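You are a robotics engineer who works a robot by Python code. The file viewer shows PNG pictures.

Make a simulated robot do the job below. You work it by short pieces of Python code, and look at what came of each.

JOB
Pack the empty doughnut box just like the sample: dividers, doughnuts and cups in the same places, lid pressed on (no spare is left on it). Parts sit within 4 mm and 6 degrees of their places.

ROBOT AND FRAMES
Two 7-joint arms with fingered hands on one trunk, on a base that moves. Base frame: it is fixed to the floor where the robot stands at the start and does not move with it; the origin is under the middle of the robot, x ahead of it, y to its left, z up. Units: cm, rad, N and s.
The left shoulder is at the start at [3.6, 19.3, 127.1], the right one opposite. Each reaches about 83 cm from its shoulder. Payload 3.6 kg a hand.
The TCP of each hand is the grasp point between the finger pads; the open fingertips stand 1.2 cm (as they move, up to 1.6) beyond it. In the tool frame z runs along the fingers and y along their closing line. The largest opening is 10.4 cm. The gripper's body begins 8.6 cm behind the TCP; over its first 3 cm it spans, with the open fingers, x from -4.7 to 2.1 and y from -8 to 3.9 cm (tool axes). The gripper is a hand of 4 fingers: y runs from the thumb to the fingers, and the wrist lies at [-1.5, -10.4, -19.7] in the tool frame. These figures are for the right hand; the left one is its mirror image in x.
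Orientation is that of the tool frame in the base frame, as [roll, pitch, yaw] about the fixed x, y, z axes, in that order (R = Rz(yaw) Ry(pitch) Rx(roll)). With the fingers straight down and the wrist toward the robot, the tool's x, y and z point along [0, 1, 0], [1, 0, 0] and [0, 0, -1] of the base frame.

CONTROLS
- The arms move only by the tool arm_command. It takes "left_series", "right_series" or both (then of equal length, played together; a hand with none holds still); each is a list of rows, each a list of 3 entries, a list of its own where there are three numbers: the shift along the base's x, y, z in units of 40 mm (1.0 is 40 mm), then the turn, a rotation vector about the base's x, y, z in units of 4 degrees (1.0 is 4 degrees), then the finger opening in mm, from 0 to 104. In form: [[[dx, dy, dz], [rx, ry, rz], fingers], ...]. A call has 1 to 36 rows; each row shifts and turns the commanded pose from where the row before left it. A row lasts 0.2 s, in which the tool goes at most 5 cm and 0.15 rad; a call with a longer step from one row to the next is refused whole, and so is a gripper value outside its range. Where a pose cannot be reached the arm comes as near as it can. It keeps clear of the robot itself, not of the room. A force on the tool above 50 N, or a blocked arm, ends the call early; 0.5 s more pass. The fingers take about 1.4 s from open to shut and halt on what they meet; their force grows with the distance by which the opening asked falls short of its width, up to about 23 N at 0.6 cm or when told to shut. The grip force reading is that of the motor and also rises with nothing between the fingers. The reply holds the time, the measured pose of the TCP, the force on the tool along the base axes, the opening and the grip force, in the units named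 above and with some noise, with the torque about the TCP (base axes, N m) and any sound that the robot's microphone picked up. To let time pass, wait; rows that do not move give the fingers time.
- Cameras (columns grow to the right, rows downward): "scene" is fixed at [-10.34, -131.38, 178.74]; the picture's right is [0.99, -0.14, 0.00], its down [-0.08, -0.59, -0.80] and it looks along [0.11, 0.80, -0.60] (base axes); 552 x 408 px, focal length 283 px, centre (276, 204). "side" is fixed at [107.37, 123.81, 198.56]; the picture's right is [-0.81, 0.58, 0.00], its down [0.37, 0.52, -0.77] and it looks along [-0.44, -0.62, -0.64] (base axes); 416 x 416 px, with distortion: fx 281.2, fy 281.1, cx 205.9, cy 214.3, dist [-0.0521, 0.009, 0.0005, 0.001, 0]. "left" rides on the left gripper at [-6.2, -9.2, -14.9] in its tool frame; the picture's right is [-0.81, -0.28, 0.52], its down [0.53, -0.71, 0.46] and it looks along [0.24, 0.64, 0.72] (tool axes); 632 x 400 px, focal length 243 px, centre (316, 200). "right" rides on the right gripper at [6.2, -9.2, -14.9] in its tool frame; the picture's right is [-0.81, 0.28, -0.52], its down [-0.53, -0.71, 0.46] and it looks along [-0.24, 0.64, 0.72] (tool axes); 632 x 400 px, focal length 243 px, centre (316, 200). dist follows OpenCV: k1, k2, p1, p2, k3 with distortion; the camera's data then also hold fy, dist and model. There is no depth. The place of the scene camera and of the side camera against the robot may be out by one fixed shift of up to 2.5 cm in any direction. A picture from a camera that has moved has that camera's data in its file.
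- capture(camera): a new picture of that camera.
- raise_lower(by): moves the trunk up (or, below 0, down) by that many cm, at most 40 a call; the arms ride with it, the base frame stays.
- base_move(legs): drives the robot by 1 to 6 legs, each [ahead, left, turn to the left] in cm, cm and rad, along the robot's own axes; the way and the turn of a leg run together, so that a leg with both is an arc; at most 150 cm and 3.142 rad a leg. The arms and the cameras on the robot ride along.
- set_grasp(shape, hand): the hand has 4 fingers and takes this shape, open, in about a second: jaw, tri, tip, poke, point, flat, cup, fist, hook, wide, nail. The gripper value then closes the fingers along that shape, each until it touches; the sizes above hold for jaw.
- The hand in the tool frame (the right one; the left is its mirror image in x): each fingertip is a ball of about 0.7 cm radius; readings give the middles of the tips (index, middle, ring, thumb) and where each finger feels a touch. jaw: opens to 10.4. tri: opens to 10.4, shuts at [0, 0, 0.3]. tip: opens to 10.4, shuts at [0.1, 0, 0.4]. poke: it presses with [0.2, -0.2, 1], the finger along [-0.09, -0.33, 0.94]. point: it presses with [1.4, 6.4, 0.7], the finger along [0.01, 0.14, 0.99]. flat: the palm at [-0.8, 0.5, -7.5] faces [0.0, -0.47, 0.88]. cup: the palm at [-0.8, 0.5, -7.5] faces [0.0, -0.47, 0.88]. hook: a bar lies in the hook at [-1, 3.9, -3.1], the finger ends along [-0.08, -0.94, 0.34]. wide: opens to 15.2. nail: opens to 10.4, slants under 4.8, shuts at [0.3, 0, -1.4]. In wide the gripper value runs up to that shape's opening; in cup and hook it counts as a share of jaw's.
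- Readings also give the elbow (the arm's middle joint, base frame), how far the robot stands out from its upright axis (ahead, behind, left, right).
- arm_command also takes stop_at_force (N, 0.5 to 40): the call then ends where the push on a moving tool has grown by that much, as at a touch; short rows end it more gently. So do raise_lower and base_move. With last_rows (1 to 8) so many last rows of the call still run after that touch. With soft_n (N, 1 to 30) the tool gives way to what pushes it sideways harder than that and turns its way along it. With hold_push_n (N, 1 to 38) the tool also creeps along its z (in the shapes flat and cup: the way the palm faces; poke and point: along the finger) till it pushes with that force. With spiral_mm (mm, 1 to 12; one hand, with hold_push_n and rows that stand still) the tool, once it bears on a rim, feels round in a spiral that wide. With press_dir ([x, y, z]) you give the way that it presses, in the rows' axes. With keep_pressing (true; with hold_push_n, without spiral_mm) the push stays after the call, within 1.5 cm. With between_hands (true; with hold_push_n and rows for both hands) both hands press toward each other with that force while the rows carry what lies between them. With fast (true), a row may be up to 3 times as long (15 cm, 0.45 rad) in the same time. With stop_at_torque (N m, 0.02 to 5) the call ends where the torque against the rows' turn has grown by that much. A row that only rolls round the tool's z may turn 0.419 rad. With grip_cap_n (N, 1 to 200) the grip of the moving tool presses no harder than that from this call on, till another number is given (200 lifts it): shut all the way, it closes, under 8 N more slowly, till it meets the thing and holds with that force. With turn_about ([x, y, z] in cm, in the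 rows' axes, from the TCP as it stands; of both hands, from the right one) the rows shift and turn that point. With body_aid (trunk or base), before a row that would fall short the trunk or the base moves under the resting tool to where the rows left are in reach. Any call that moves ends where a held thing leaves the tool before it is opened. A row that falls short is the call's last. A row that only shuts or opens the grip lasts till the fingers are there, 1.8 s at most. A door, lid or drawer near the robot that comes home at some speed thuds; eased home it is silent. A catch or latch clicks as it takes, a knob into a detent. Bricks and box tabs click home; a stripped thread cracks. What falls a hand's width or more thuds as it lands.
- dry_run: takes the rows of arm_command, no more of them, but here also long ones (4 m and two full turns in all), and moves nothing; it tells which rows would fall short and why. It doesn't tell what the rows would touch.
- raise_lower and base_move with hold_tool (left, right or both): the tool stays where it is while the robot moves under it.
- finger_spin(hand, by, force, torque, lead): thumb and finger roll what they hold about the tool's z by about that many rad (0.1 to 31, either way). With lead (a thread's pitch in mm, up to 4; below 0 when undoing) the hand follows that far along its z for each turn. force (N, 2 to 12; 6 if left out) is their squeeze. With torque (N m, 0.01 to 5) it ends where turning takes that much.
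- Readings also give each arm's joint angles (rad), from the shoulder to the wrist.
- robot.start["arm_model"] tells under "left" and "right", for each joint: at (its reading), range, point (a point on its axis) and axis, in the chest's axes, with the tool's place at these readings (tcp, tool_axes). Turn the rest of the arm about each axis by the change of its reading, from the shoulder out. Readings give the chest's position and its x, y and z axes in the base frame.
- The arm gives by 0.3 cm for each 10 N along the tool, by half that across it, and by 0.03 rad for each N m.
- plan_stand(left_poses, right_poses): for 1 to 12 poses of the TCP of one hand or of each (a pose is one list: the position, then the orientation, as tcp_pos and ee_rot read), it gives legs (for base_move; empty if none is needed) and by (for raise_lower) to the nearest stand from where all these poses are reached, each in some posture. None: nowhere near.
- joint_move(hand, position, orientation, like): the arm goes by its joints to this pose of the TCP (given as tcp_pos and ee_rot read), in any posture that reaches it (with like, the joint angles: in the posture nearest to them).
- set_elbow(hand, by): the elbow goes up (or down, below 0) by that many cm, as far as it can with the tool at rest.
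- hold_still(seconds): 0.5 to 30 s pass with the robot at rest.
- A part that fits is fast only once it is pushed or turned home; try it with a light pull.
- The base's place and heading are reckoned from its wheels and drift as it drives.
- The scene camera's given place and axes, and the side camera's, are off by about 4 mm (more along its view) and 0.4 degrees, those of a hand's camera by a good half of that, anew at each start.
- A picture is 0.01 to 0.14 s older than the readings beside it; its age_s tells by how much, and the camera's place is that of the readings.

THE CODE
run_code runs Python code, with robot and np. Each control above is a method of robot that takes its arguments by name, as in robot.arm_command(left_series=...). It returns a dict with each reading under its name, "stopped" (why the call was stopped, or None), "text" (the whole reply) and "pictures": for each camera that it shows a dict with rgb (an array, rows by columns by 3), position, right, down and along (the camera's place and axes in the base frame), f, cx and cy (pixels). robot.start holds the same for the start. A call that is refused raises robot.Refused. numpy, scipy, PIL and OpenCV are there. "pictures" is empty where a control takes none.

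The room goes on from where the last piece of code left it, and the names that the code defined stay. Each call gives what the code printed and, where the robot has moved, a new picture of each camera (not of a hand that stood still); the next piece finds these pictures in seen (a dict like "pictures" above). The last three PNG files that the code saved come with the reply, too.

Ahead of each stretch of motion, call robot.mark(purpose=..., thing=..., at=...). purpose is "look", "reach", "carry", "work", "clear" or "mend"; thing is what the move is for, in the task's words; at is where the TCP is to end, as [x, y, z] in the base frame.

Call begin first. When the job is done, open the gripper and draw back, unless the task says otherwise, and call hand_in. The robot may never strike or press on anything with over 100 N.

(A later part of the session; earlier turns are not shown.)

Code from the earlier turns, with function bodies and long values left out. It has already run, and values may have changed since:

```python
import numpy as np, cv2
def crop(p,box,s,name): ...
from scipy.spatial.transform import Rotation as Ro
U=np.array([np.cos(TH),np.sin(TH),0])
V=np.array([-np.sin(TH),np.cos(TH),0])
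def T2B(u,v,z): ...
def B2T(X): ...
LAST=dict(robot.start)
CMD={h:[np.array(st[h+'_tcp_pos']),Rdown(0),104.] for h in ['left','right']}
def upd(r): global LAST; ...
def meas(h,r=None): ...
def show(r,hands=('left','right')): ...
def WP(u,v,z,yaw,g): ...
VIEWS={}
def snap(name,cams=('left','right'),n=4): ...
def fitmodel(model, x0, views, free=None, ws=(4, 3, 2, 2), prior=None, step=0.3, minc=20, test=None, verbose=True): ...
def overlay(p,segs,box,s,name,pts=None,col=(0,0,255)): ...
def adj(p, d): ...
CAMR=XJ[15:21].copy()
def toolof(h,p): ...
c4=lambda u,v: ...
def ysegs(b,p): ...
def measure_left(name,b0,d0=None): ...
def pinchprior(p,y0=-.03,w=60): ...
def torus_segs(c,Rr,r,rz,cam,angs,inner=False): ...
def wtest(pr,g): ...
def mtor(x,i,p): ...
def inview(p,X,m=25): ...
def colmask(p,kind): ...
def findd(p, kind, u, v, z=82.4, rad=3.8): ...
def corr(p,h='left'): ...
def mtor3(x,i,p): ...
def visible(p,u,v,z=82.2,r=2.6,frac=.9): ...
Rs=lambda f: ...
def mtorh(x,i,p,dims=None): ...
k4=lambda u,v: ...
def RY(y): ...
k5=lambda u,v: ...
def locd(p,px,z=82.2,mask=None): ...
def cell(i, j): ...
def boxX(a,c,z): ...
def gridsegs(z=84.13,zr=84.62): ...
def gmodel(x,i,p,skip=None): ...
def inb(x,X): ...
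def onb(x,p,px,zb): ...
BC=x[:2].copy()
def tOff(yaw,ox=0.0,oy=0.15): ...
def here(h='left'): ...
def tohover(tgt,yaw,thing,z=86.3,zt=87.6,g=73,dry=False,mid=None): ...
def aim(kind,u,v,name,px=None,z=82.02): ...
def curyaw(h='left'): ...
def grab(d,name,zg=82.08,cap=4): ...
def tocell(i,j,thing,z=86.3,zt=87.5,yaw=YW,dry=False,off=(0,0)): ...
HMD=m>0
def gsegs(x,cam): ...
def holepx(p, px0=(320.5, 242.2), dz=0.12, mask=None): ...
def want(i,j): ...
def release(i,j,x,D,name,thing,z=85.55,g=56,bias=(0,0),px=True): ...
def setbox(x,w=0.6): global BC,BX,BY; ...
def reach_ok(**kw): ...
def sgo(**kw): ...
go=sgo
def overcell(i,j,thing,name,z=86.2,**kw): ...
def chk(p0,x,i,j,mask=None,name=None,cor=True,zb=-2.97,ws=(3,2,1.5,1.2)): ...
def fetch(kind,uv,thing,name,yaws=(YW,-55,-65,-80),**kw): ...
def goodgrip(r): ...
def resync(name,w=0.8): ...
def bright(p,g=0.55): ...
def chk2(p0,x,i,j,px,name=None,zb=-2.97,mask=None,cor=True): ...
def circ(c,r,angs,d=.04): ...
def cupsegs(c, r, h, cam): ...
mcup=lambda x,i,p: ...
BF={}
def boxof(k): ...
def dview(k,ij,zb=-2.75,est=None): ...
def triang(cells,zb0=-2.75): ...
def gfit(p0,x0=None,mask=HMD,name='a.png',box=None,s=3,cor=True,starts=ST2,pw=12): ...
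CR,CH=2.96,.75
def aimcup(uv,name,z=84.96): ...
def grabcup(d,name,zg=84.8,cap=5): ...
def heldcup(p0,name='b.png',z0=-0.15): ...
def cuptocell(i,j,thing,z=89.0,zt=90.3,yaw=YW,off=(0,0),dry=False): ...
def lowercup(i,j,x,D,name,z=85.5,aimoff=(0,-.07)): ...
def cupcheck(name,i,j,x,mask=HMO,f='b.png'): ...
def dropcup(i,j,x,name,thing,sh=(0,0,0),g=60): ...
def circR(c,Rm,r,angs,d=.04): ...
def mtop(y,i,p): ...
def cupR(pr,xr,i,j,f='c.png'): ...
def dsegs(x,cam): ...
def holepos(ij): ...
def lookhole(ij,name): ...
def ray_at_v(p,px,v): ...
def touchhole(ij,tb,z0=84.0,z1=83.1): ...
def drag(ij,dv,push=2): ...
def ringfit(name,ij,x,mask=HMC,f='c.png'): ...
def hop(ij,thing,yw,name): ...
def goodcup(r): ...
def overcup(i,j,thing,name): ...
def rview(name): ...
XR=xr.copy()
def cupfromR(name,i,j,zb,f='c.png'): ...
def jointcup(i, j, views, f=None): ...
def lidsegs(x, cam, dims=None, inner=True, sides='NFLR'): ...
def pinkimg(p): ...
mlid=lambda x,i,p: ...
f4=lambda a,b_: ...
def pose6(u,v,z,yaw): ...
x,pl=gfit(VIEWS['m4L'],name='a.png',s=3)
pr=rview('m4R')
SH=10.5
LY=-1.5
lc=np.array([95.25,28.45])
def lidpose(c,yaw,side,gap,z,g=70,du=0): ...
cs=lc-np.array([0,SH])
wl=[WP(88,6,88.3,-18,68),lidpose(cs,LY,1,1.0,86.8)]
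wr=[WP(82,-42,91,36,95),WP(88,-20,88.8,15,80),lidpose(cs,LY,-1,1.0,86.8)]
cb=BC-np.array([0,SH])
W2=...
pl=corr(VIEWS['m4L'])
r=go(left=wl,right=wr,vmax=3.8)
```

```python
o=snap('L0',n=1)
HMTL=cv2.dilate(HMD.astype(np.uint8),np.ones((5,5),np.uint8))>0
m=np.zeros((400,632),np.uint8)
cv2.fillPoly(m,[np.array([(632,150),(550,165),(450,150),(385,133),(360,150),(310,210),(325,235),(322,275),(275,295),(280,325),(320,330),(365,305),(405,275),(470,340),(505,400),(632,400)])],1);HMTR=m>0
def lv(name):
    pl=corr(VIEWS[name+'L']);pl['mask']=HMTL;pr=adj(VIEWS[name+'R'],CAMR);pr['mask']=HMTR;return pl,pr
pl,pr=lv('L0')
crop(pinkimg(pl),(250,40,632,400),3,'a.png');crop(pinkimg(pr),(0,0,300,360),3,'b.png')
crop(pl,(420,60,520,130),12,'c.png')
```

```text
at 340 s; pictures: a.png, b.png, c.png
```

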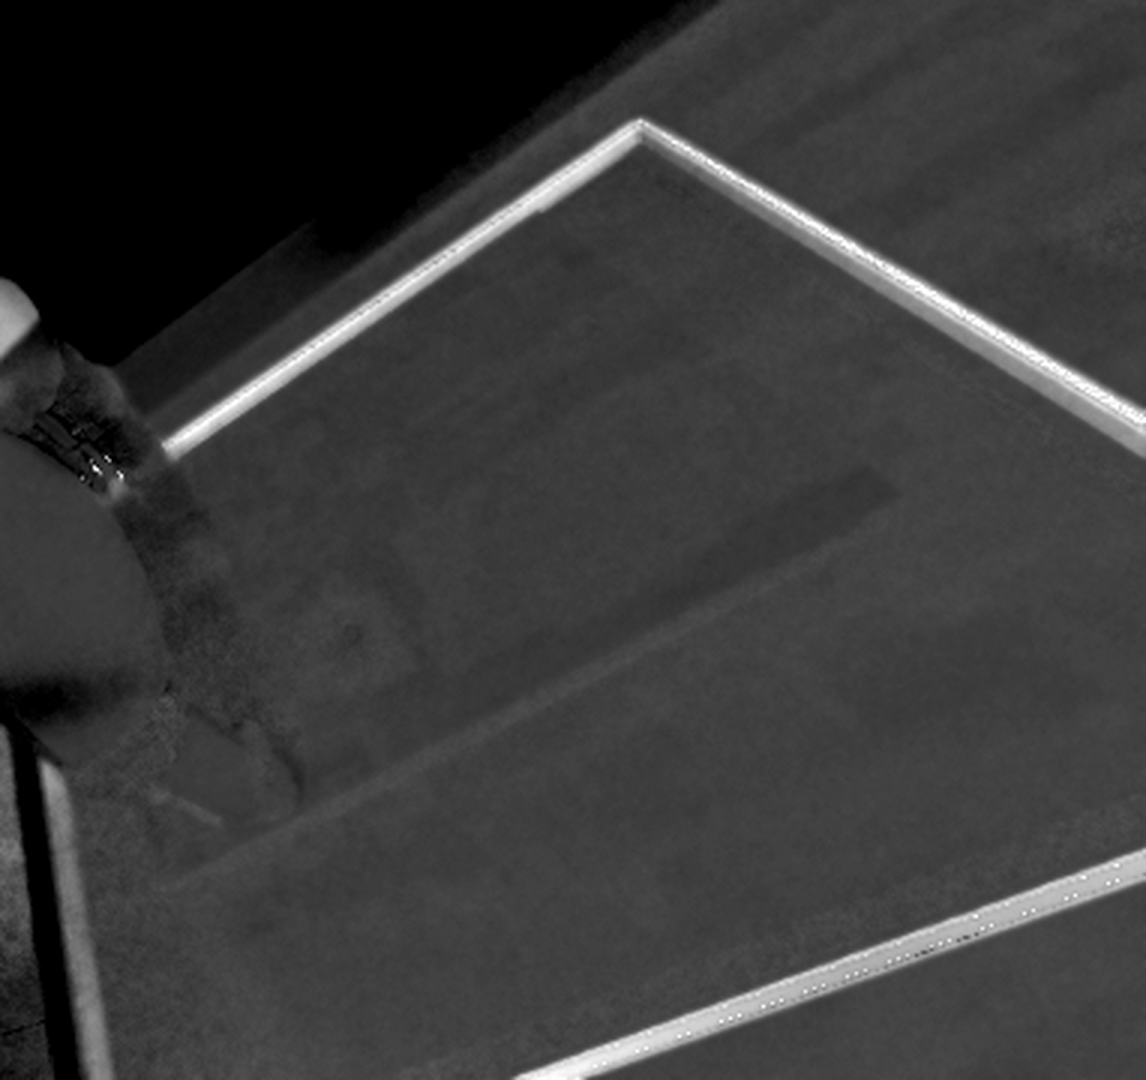

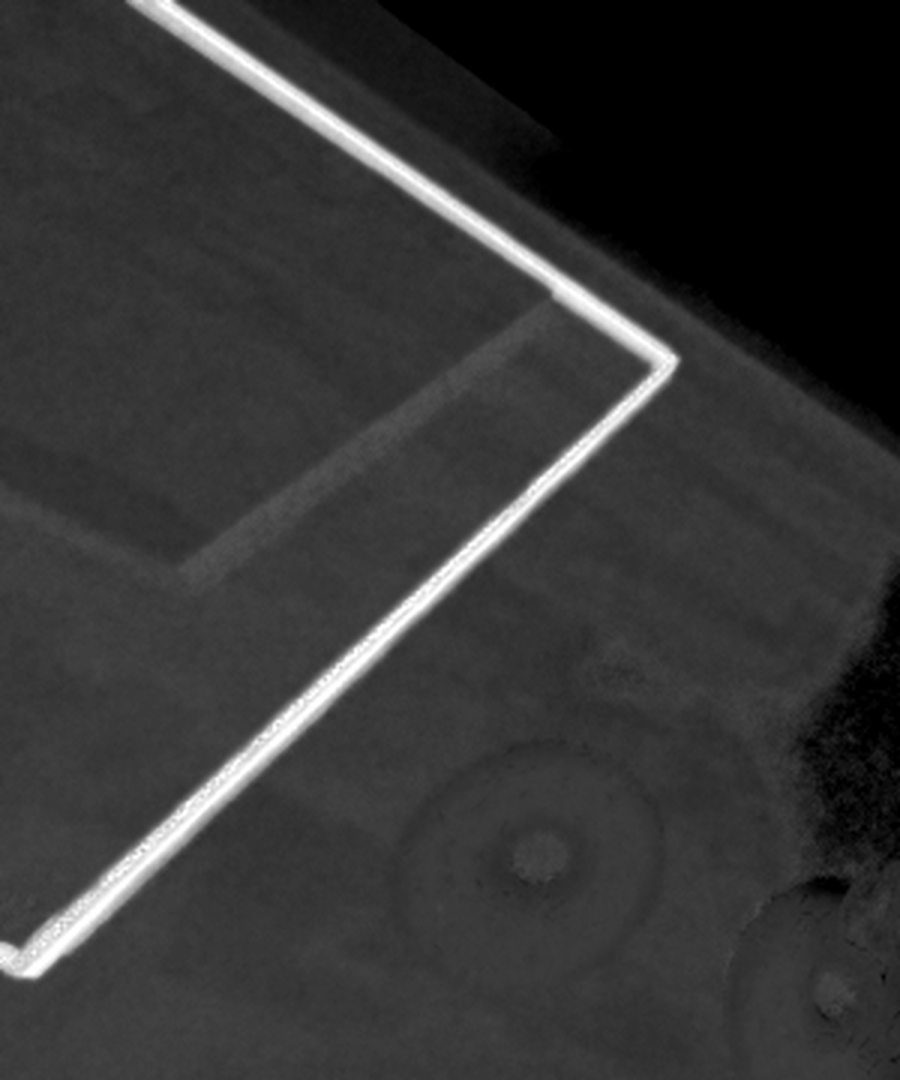

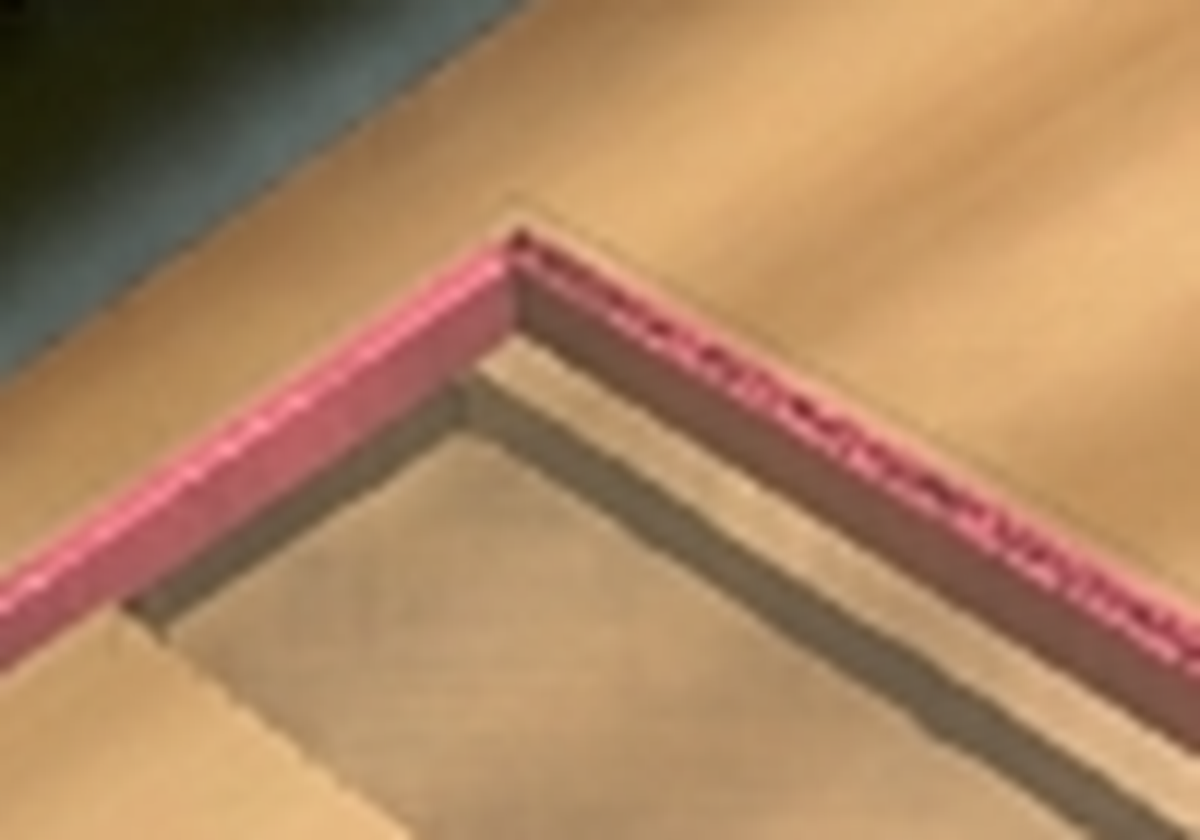

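```python
def pinkimg(p,clip=130):
    q=dict(p);a=cv2.GaussianBlur(p['rgb'].astype(np.float32),(0,0),.5)+4
    s_=np.clip((a[...,0]+a[...,2]*.9-1.9*a[...,1])/(a.sum(2))*700+60,65,200)
    q['rgb']=np.repeat(s_.astype(np.uint8)[...,None],3,2);return q
def fitlid(ps,x0,free,ws=(3,2,1.5,1.2),verbose=True):
    return fitmodel(mlid,x0,[pinkimg(p) for p in ps],free=free,ws=ws,minc=15,verbose=verbose)
x0=np.array([95.25,28.45,82.75,-1.5,0,0,20.55,26.95,.75,.25])
xa=fitlid([pl],x0,[0,1,2,3]);print(xa.round(2))
xb=fitlid([pr],x0,[0,1,2,3]);print(xb.round(2))
xa=fitlid([pl],xa,[0,1,3,6,7,8,9],ws=(1.5,1.2));print(xa.round(2))
xl=fitlid([pl,pr],xa,[0,1,2,3,6,7,8,9],ws=(2,1.5,1.2));print(xl.round(2))
overlay(pl,mlid(xl,0,pl),(250,40,632,400),3,'a.png');overlay(pr,mlid(xl,0,pr),(0,0,300,360),3,'b.png')
```

```text
n 319 med|r| 0.131 inl 0.9 sd [0.003 0.003 0.005 0.028]
[95.36 28.55 83.01 -1.78  0.    0.   20.55 26.95  0.75  0.25]
n 174 med|r| 0.161 inl 0.92 sd [0.013 0.005 0.013 0.034]
[95.22 28.16 83.1  -1.69  0.    0.   20.55 26.95  0.75  0.25]
n 318 med|r| 0.101 inl 0.93 sd [0.004 0.004 0.025 0.007 0.01  0.01  0.004]
[95.32 28.54 83.01 -1.79  0.    0.   20.63 26.93  0.62  0.33]
n 552 med|r| 0.146 inl 0.93 sd [0.004 0.005 0.006 0.022 0.008 0.01  0.009 0.003]
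[95.26 28.53 83.1  -1.76  0.    0.   20.51 26.81  0.64  0.33]
at 340 s; pictures: a.png, b.png
```

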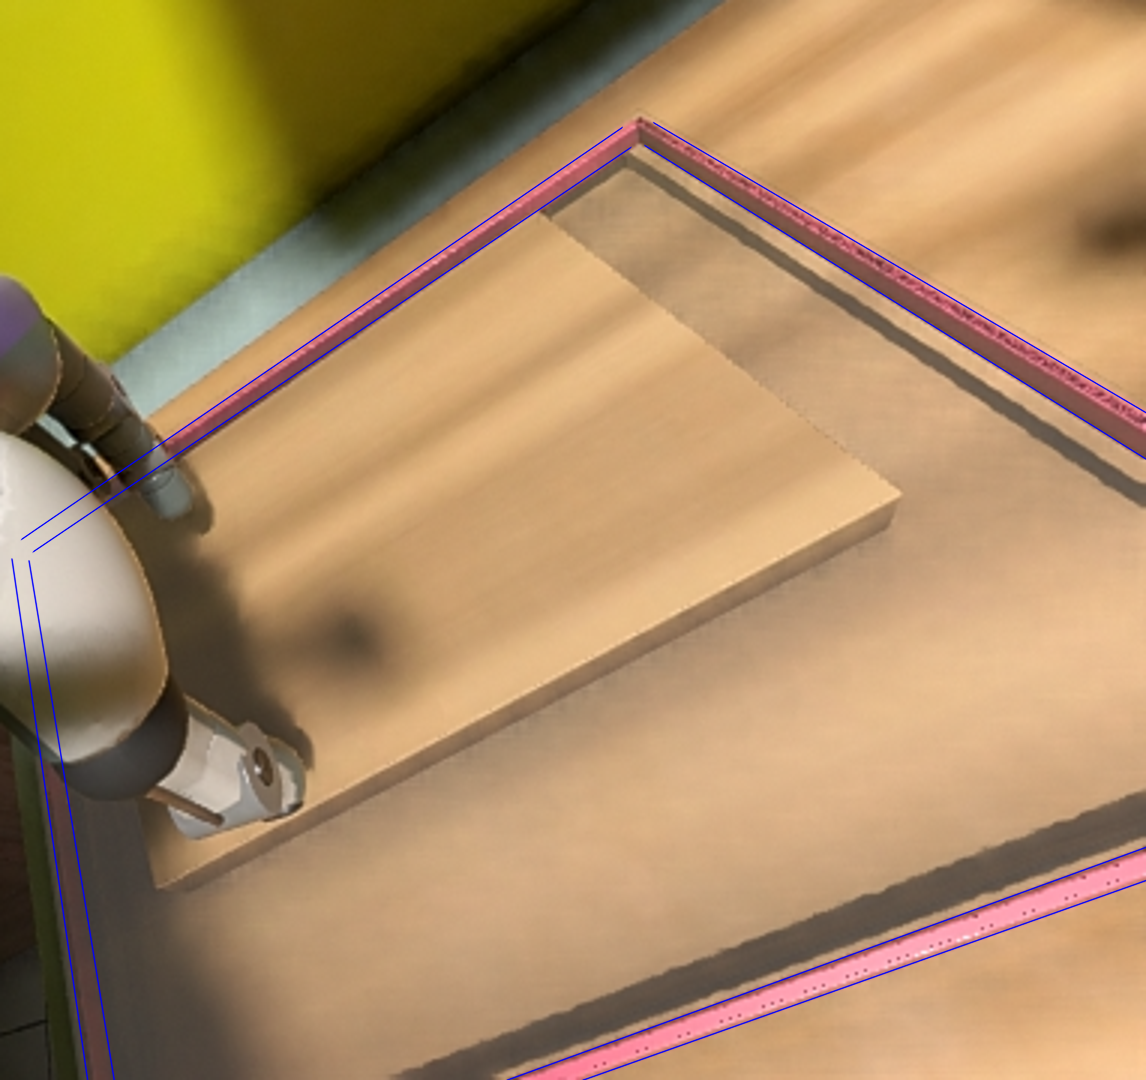

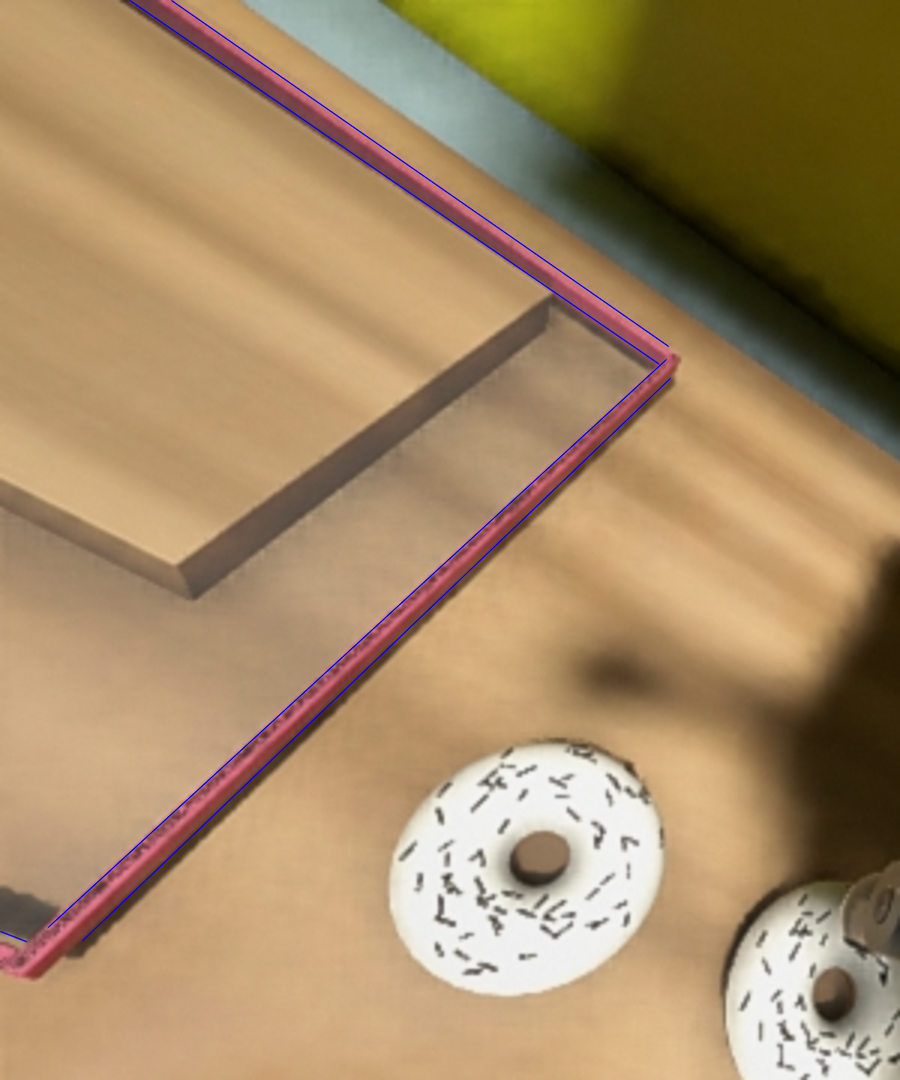

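```python
LD=np.array([20.58,26.9,.64,.32])
pre={h:meas(h) for h in('left','right')};od0=LAST['robot x, y, heading']
r=upd(robot.base_move(legs=[[-0.75,10.52,0]]));show(r)
od1=r['robot x, y, heading'];print(od0,od1)
dB=np.array([od1[0]-od0[0],od1[1]-od0[1],0]);Rz=Ro.from_euler('z',od1[2]-od0[2]).as_matrix();c0=np.array([od0[0],od0[1],0])
for h in CMD: CMD[h][0]=Rz@(CMD[h][0]-c0)+c0+dB;CMD[h][1]=Rz@CMD[h][1];print(h,here(h).round(2))
o=snap('L1',n=1);pl,pr=lv('L1')
x0=np.r_[95.3,28.5,83.02,-1.78,0,0,LD]
xa=fitlid([pl],x0,[0,1,2,3],ws=(6,4,3,2,1.5,1.2));print(xa.round(2))
xb=fitlid([pr],x0,[0,1,2,3],ws=(6,4,3,2,1.5,1.2));print(xb.round(2))
for h,k in(('left','L1L'),('right','L1R')): print(h,B2T(toolof(h,VIEWS[k])[0]).round(2))
overlay(pl,mlid(xa,0,pl),(250,0,632,400),3,'a.png');overlay(pr,mlid(xb,0,pr),(0,0,400,400),3,'b.png')
```

```text
t 341.2 stopped: None
  left T [95.78 43.83 86.96] yaw -2.00 zax [-0.004  0.001 -1.   ] F [-0.3  0.7 -0.8] M [-0.03 -0.01 -0.01] w 7.03 gf 0.1
  right T [94.56 13.54 86.77] yaw -1.03 zax [ 0.004 -0.002 -1.   ] F [-0.9  1.2  0.4] M [-0.06 -0.02  0.  ] w 6.83 gf 0.0
  | stops so far: 1
[28.89, -11.31, -0.326] [31.32, -1.05, -0.329]
left [95.52 43.44 86.8 ]
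right [94.64 13.15 86.8 ]
n 330 med|r| 0.197 inl 0.89 sd [0.004 0.004 0.006 0.025]
[95.49 28.51 82.89 -1.92  0.    0.   20.58 26.9   0.64  0.32]
n 389 med|r| 0.224 inl 0.85 sd [0.004 0.004 0.004 0.025]
[95.16 28.5  83.17 -2.13  0.    0.   20.58 26.9   0.64  0.32]
left [95.91 43.76 86.78]
right [94.35 13.48 86.84]
at 341 s; pictures: scene, right, left, side, a.png, b.png
```

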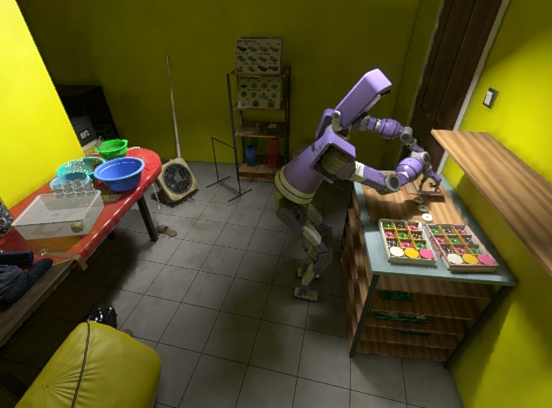

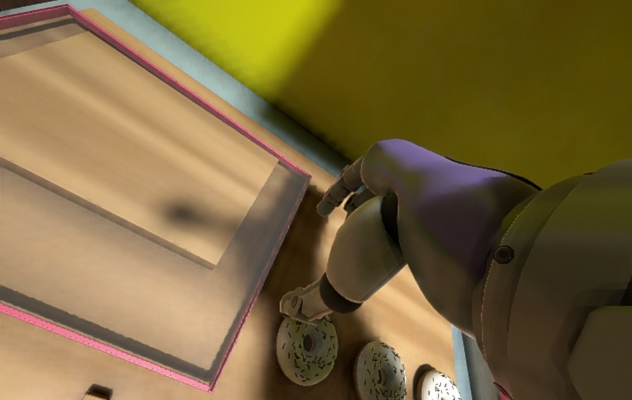

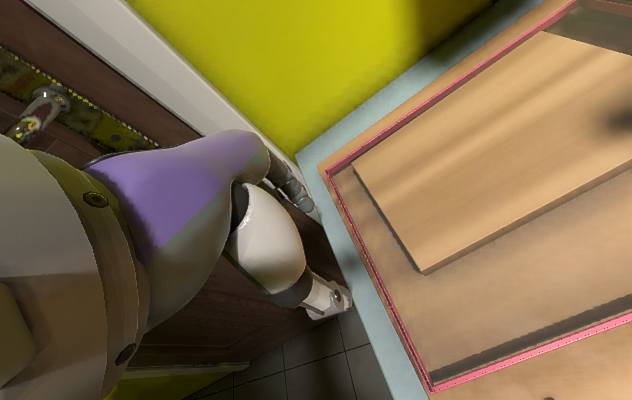

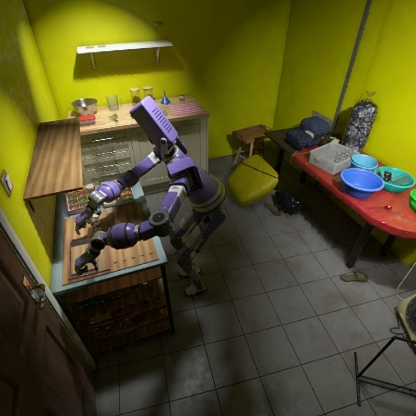

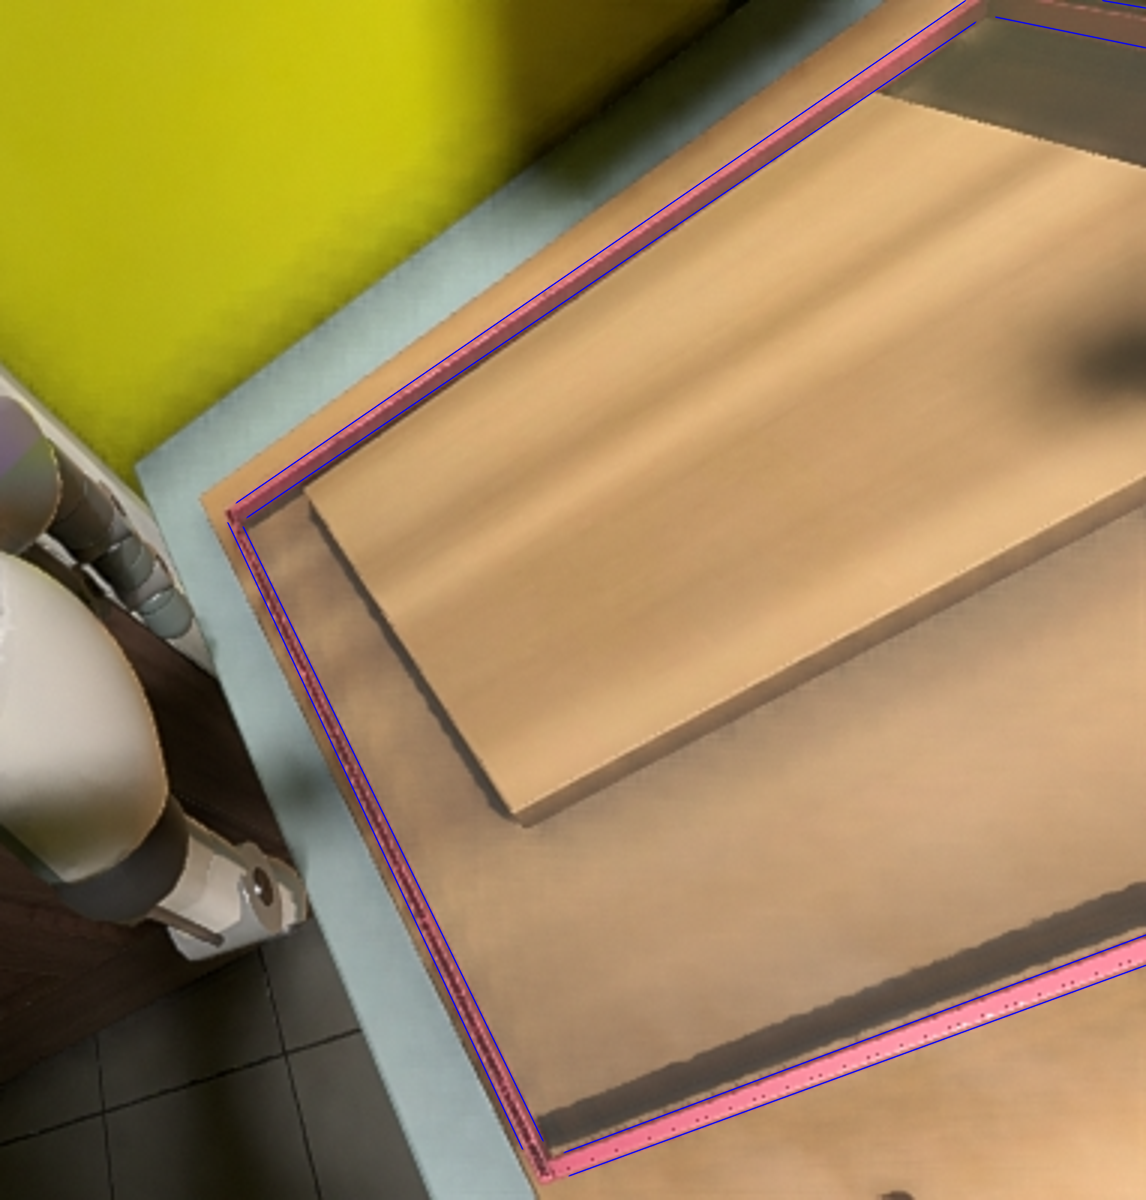

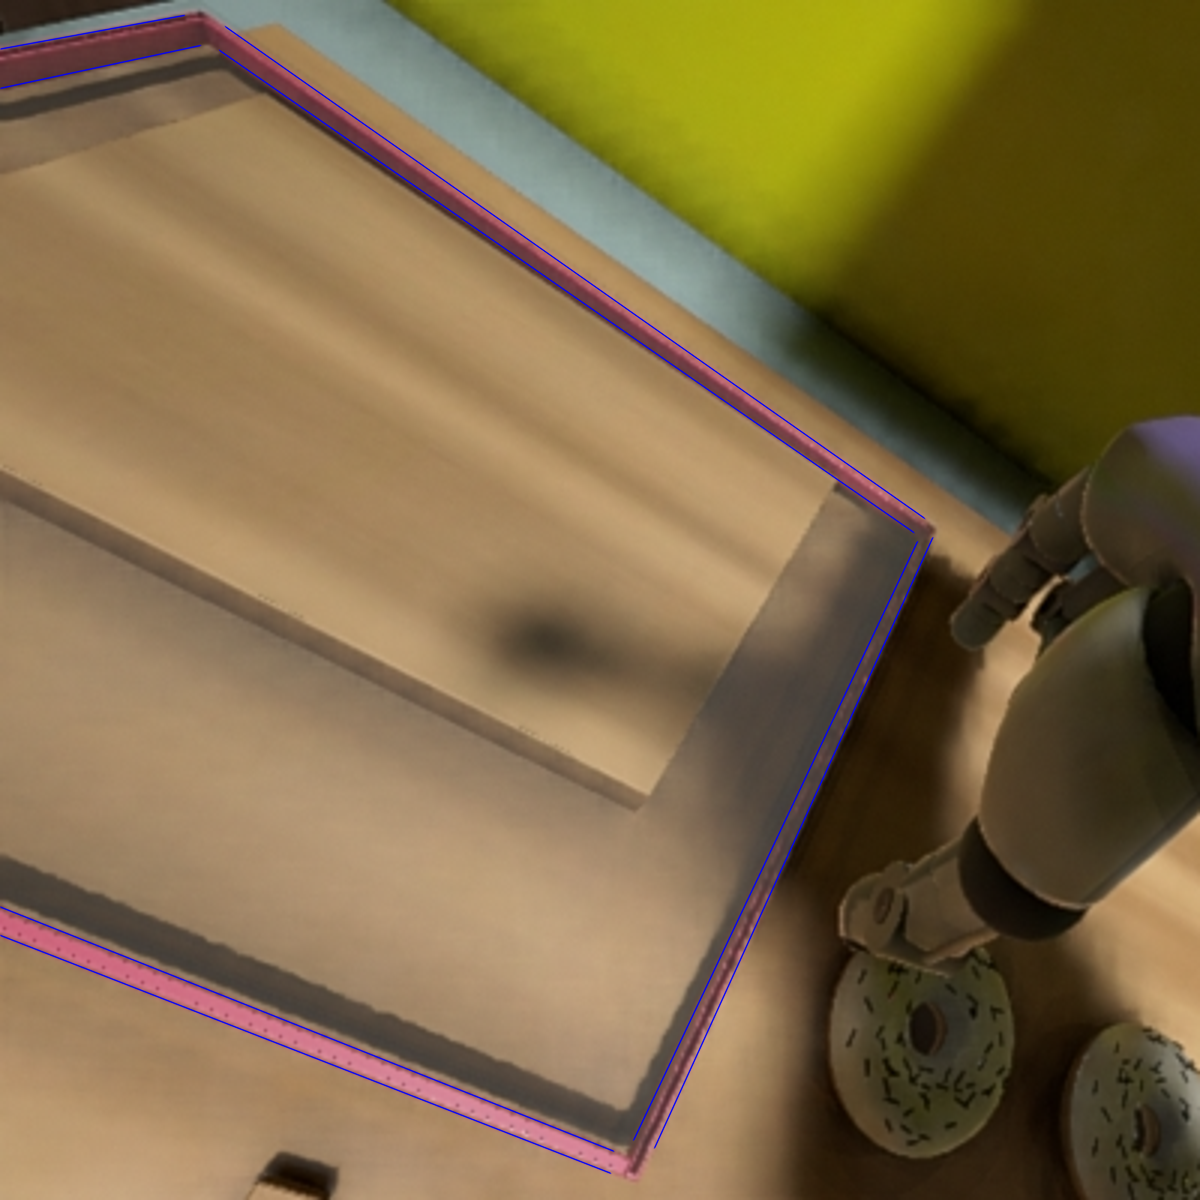

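```python
CMD['left'][0]=T2B(95.8,43.78,86.88);CMD['left'][1]=Ro.from_rotvec(V*0.004).as_matrix()@RY(-1.9)
CMD['right'][0]=T2B(94.5,13.5,86.78);CMD['right'][1]=Ro.from_rotvec(-V*0.003-U*0.002).as_matrix()@RY(-1.0)
lc=np.array([95.3,28.5]);LY=-2.0
r=go(left=[lidpose(lc,LY,1,.65,85),lidpose(lc,LY,1,.65,82.65)],right=[lidpose(lc,LY,-1,.65,85),lidpose(lc,LY,-1,.65,82.65)],vmax=.7,stop_at_force=3)
o=snap('L2',n=1);pl,pr=lv('L2')
xa=fitlid([pl],np.r_[95.35,28.5,83.0,-2,0,0,LD],[0,1,2,3]);print(xa.round(2))
xb=fitlid([pr],np.r_[95.35,28.5,83.0,-2,0,0,LD],[0,1,2,3]);print(xb.round(2))
crop(pl,(250,150,450,370),5,'a.png');crop(pr,(180,150,380,370),5,'b.png')
```

```text
t 343.6 stopped: None
  left T [95.77 43.34 82.69] yaw -1.95 zax [-0.004  0.002 -1.   ] F [ 0.3 -0.   0.3] M [-0.03 -0.01  0.  ] w 7.03 gf 0.0
  right T [94.79 13.62 82.65] yaw -2.00 zax [ 0.003 -0.    -1.   ] F [-0.2 -0.8 -0.4] M [0.02 0.01 0.  ] w 6.83 gf 0.1
  | left joints allow a turn about the tool's z of: [0.873, -1.745]
  | right joints allow a turn about the tool's z of: [0.524, -1.222]
  | stops so far: 1
n 259 med|r| 0.098 inl 0.9 sd [0.003 0.004 0.005 0.023]
[95.36 28.66 82.92 -1.82  0.    0.   20.58 26.9   0.64  0.32]
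n 281 med|r| 0.176 inl 0.81 sd [0.004 0.005 0.005 0.029]
[95.5  28.48 82.84 -1.9   0.    0.   20.58 26.9   0.64  0.32]
at 344 s; pictures: scene, right, left, side, a.png, b.png
```

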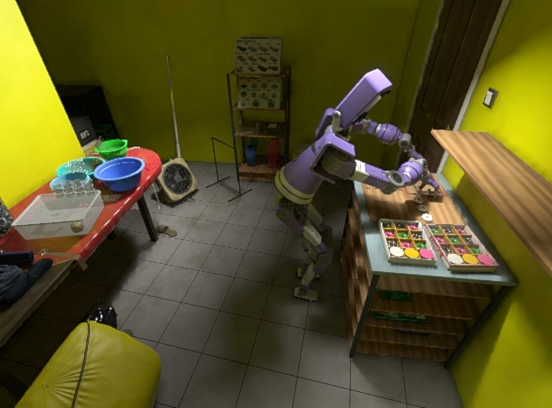

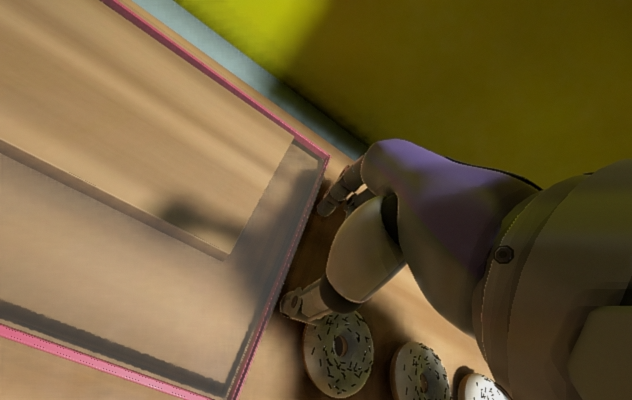

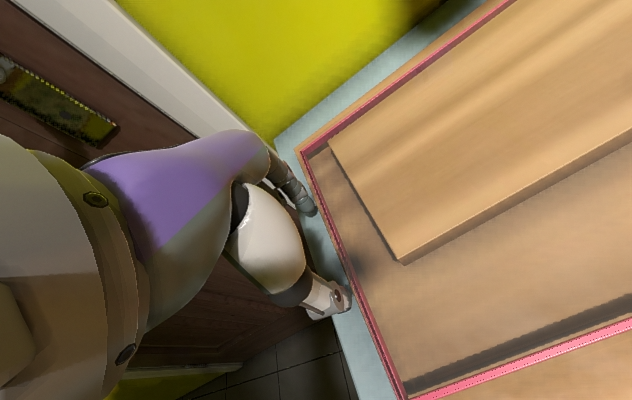

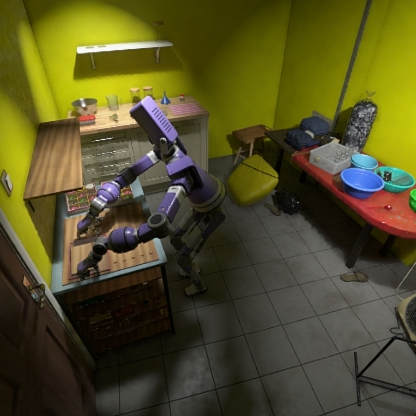

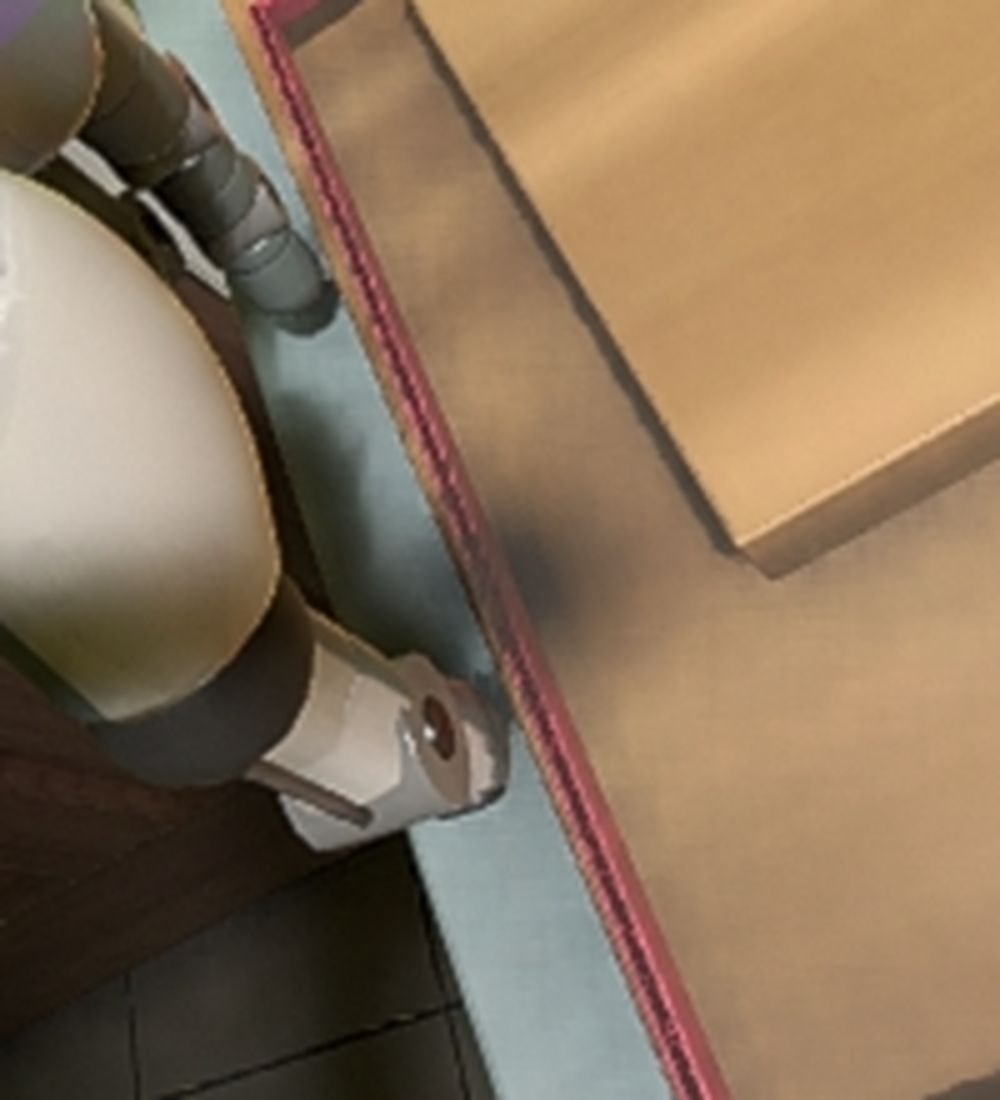

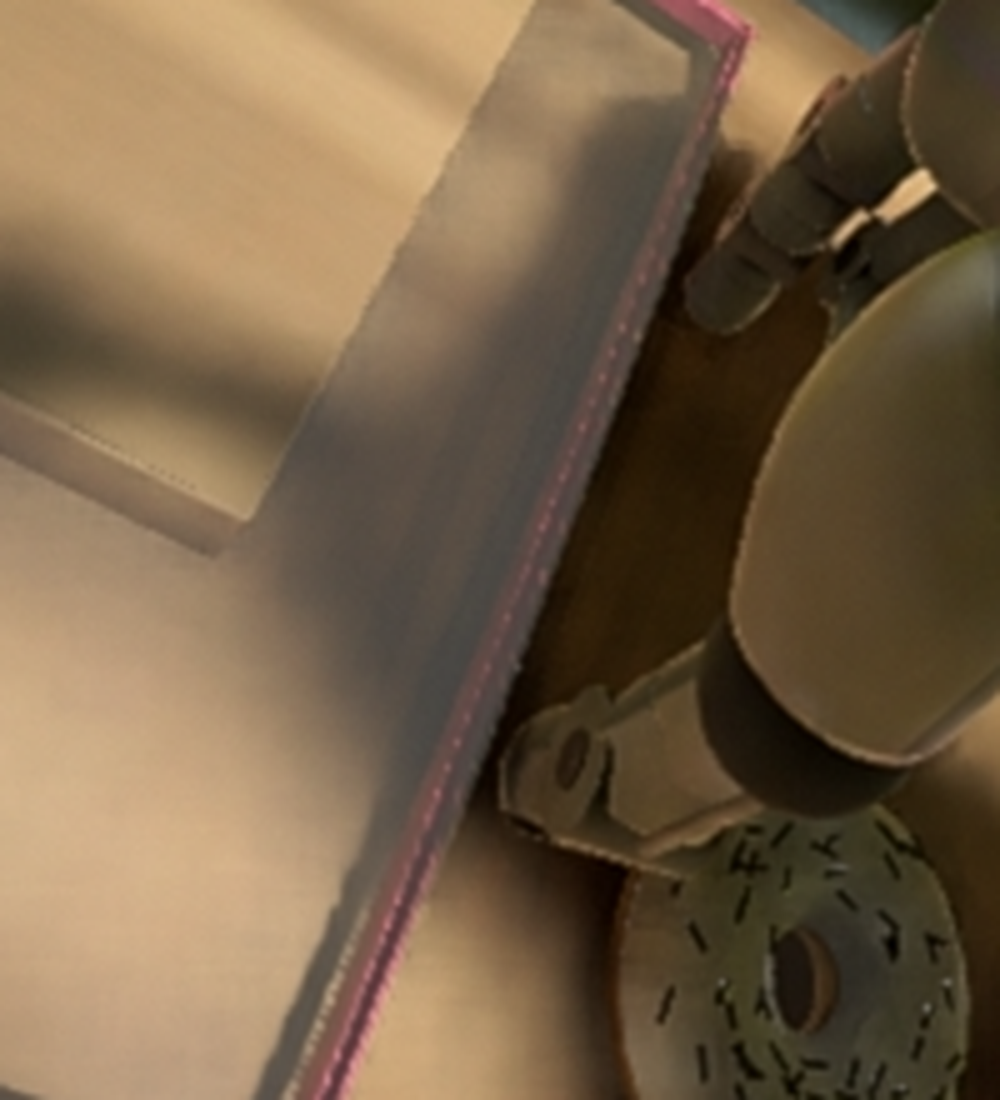

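```python
def midoff():
    return list((meas('left')[0]-meas('right')[0])/2)
def tipsrep(r):
    for h in('left','right'): print(' ',h,'tips',r[h+'_fingertips'][0],r[h+'_fingertips'][3])
still=[[[0,0,0],[0,0,0],70]]*5
r=upd(robot.arm_command(left_series=still,right_series=still,hold_push_n=6,between_hands=True,turn_about=midoff()))
show(r);tipsrep(r)
o=snap('L3',n=1);pl,pr=lv('L3')
xa=fitlid([pl],np.r_[95.35,28.5,83.0,-2,0,0,LD],[0,1,2,3]);print(xa.round(2))
xb=fitlid([pr],np.r_[95.35,28.5,83.0,-2,0,0,LD],[0,1,2,3]);print(xb.round(2))
crop(pl,(250,150,450,370),5,'a.png');crop(pr,(180,150,380,370),5,'b.png')
```

```text
t 345.1 stopped: None
  left T [95.76 42.49 82.69] yaw -1.72 zax [-0.003  0.005 -1.   ] F [0.2 5.6 0.5] M [-0.01 -0.04  0.05] w 6.97 gf 0.1
  right T [94.83 14.42 82.73] yaw -2.18 zax [ 0.002 -0.003 -1.   ] F [-1.7 -5.3  1.1] M [ 0.02 -0.03 -0.02] w 7.58 gf 2.6
  | left_touch: [[-0.45, 4.27, -0.23], -, -, [-0.48, -4.27, -0.02]]
  | right_touch: [[0.48, 4.33, -0.11], -, -, [0.5, -4.37, 0.01]]
  | left joints allow a turn about the tool's z of: [0.873, -1.745]
  | right joints allow a turn about the tool's z of: [0.524, -1.047]
  | stops so far: 1
  left tips [0.13, 4.13, 0.41] [0.23, -4.3, 0.25]
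  right tips [-0.03, 4.36, 0.42] [-0.19, -4.3, 0.28]
n 209 med|r| 0.157 inl 0.87 sd [0.006 0.007 0.005 0.04 ]
[95.37 28.58 82.84 -1.68  0.    0.   20.58 26.9   0.64  0.32]
n 270 med|r| 0.222 inl 0.79 sd [0.004 0.006 0.006 0.032]
[95.38 28.49 82.87 -1.99  0.    0.   20.58 26.9   0.64  0.32]
at 345 s; pictures: scene, right, left, side, a.png, b.png
```

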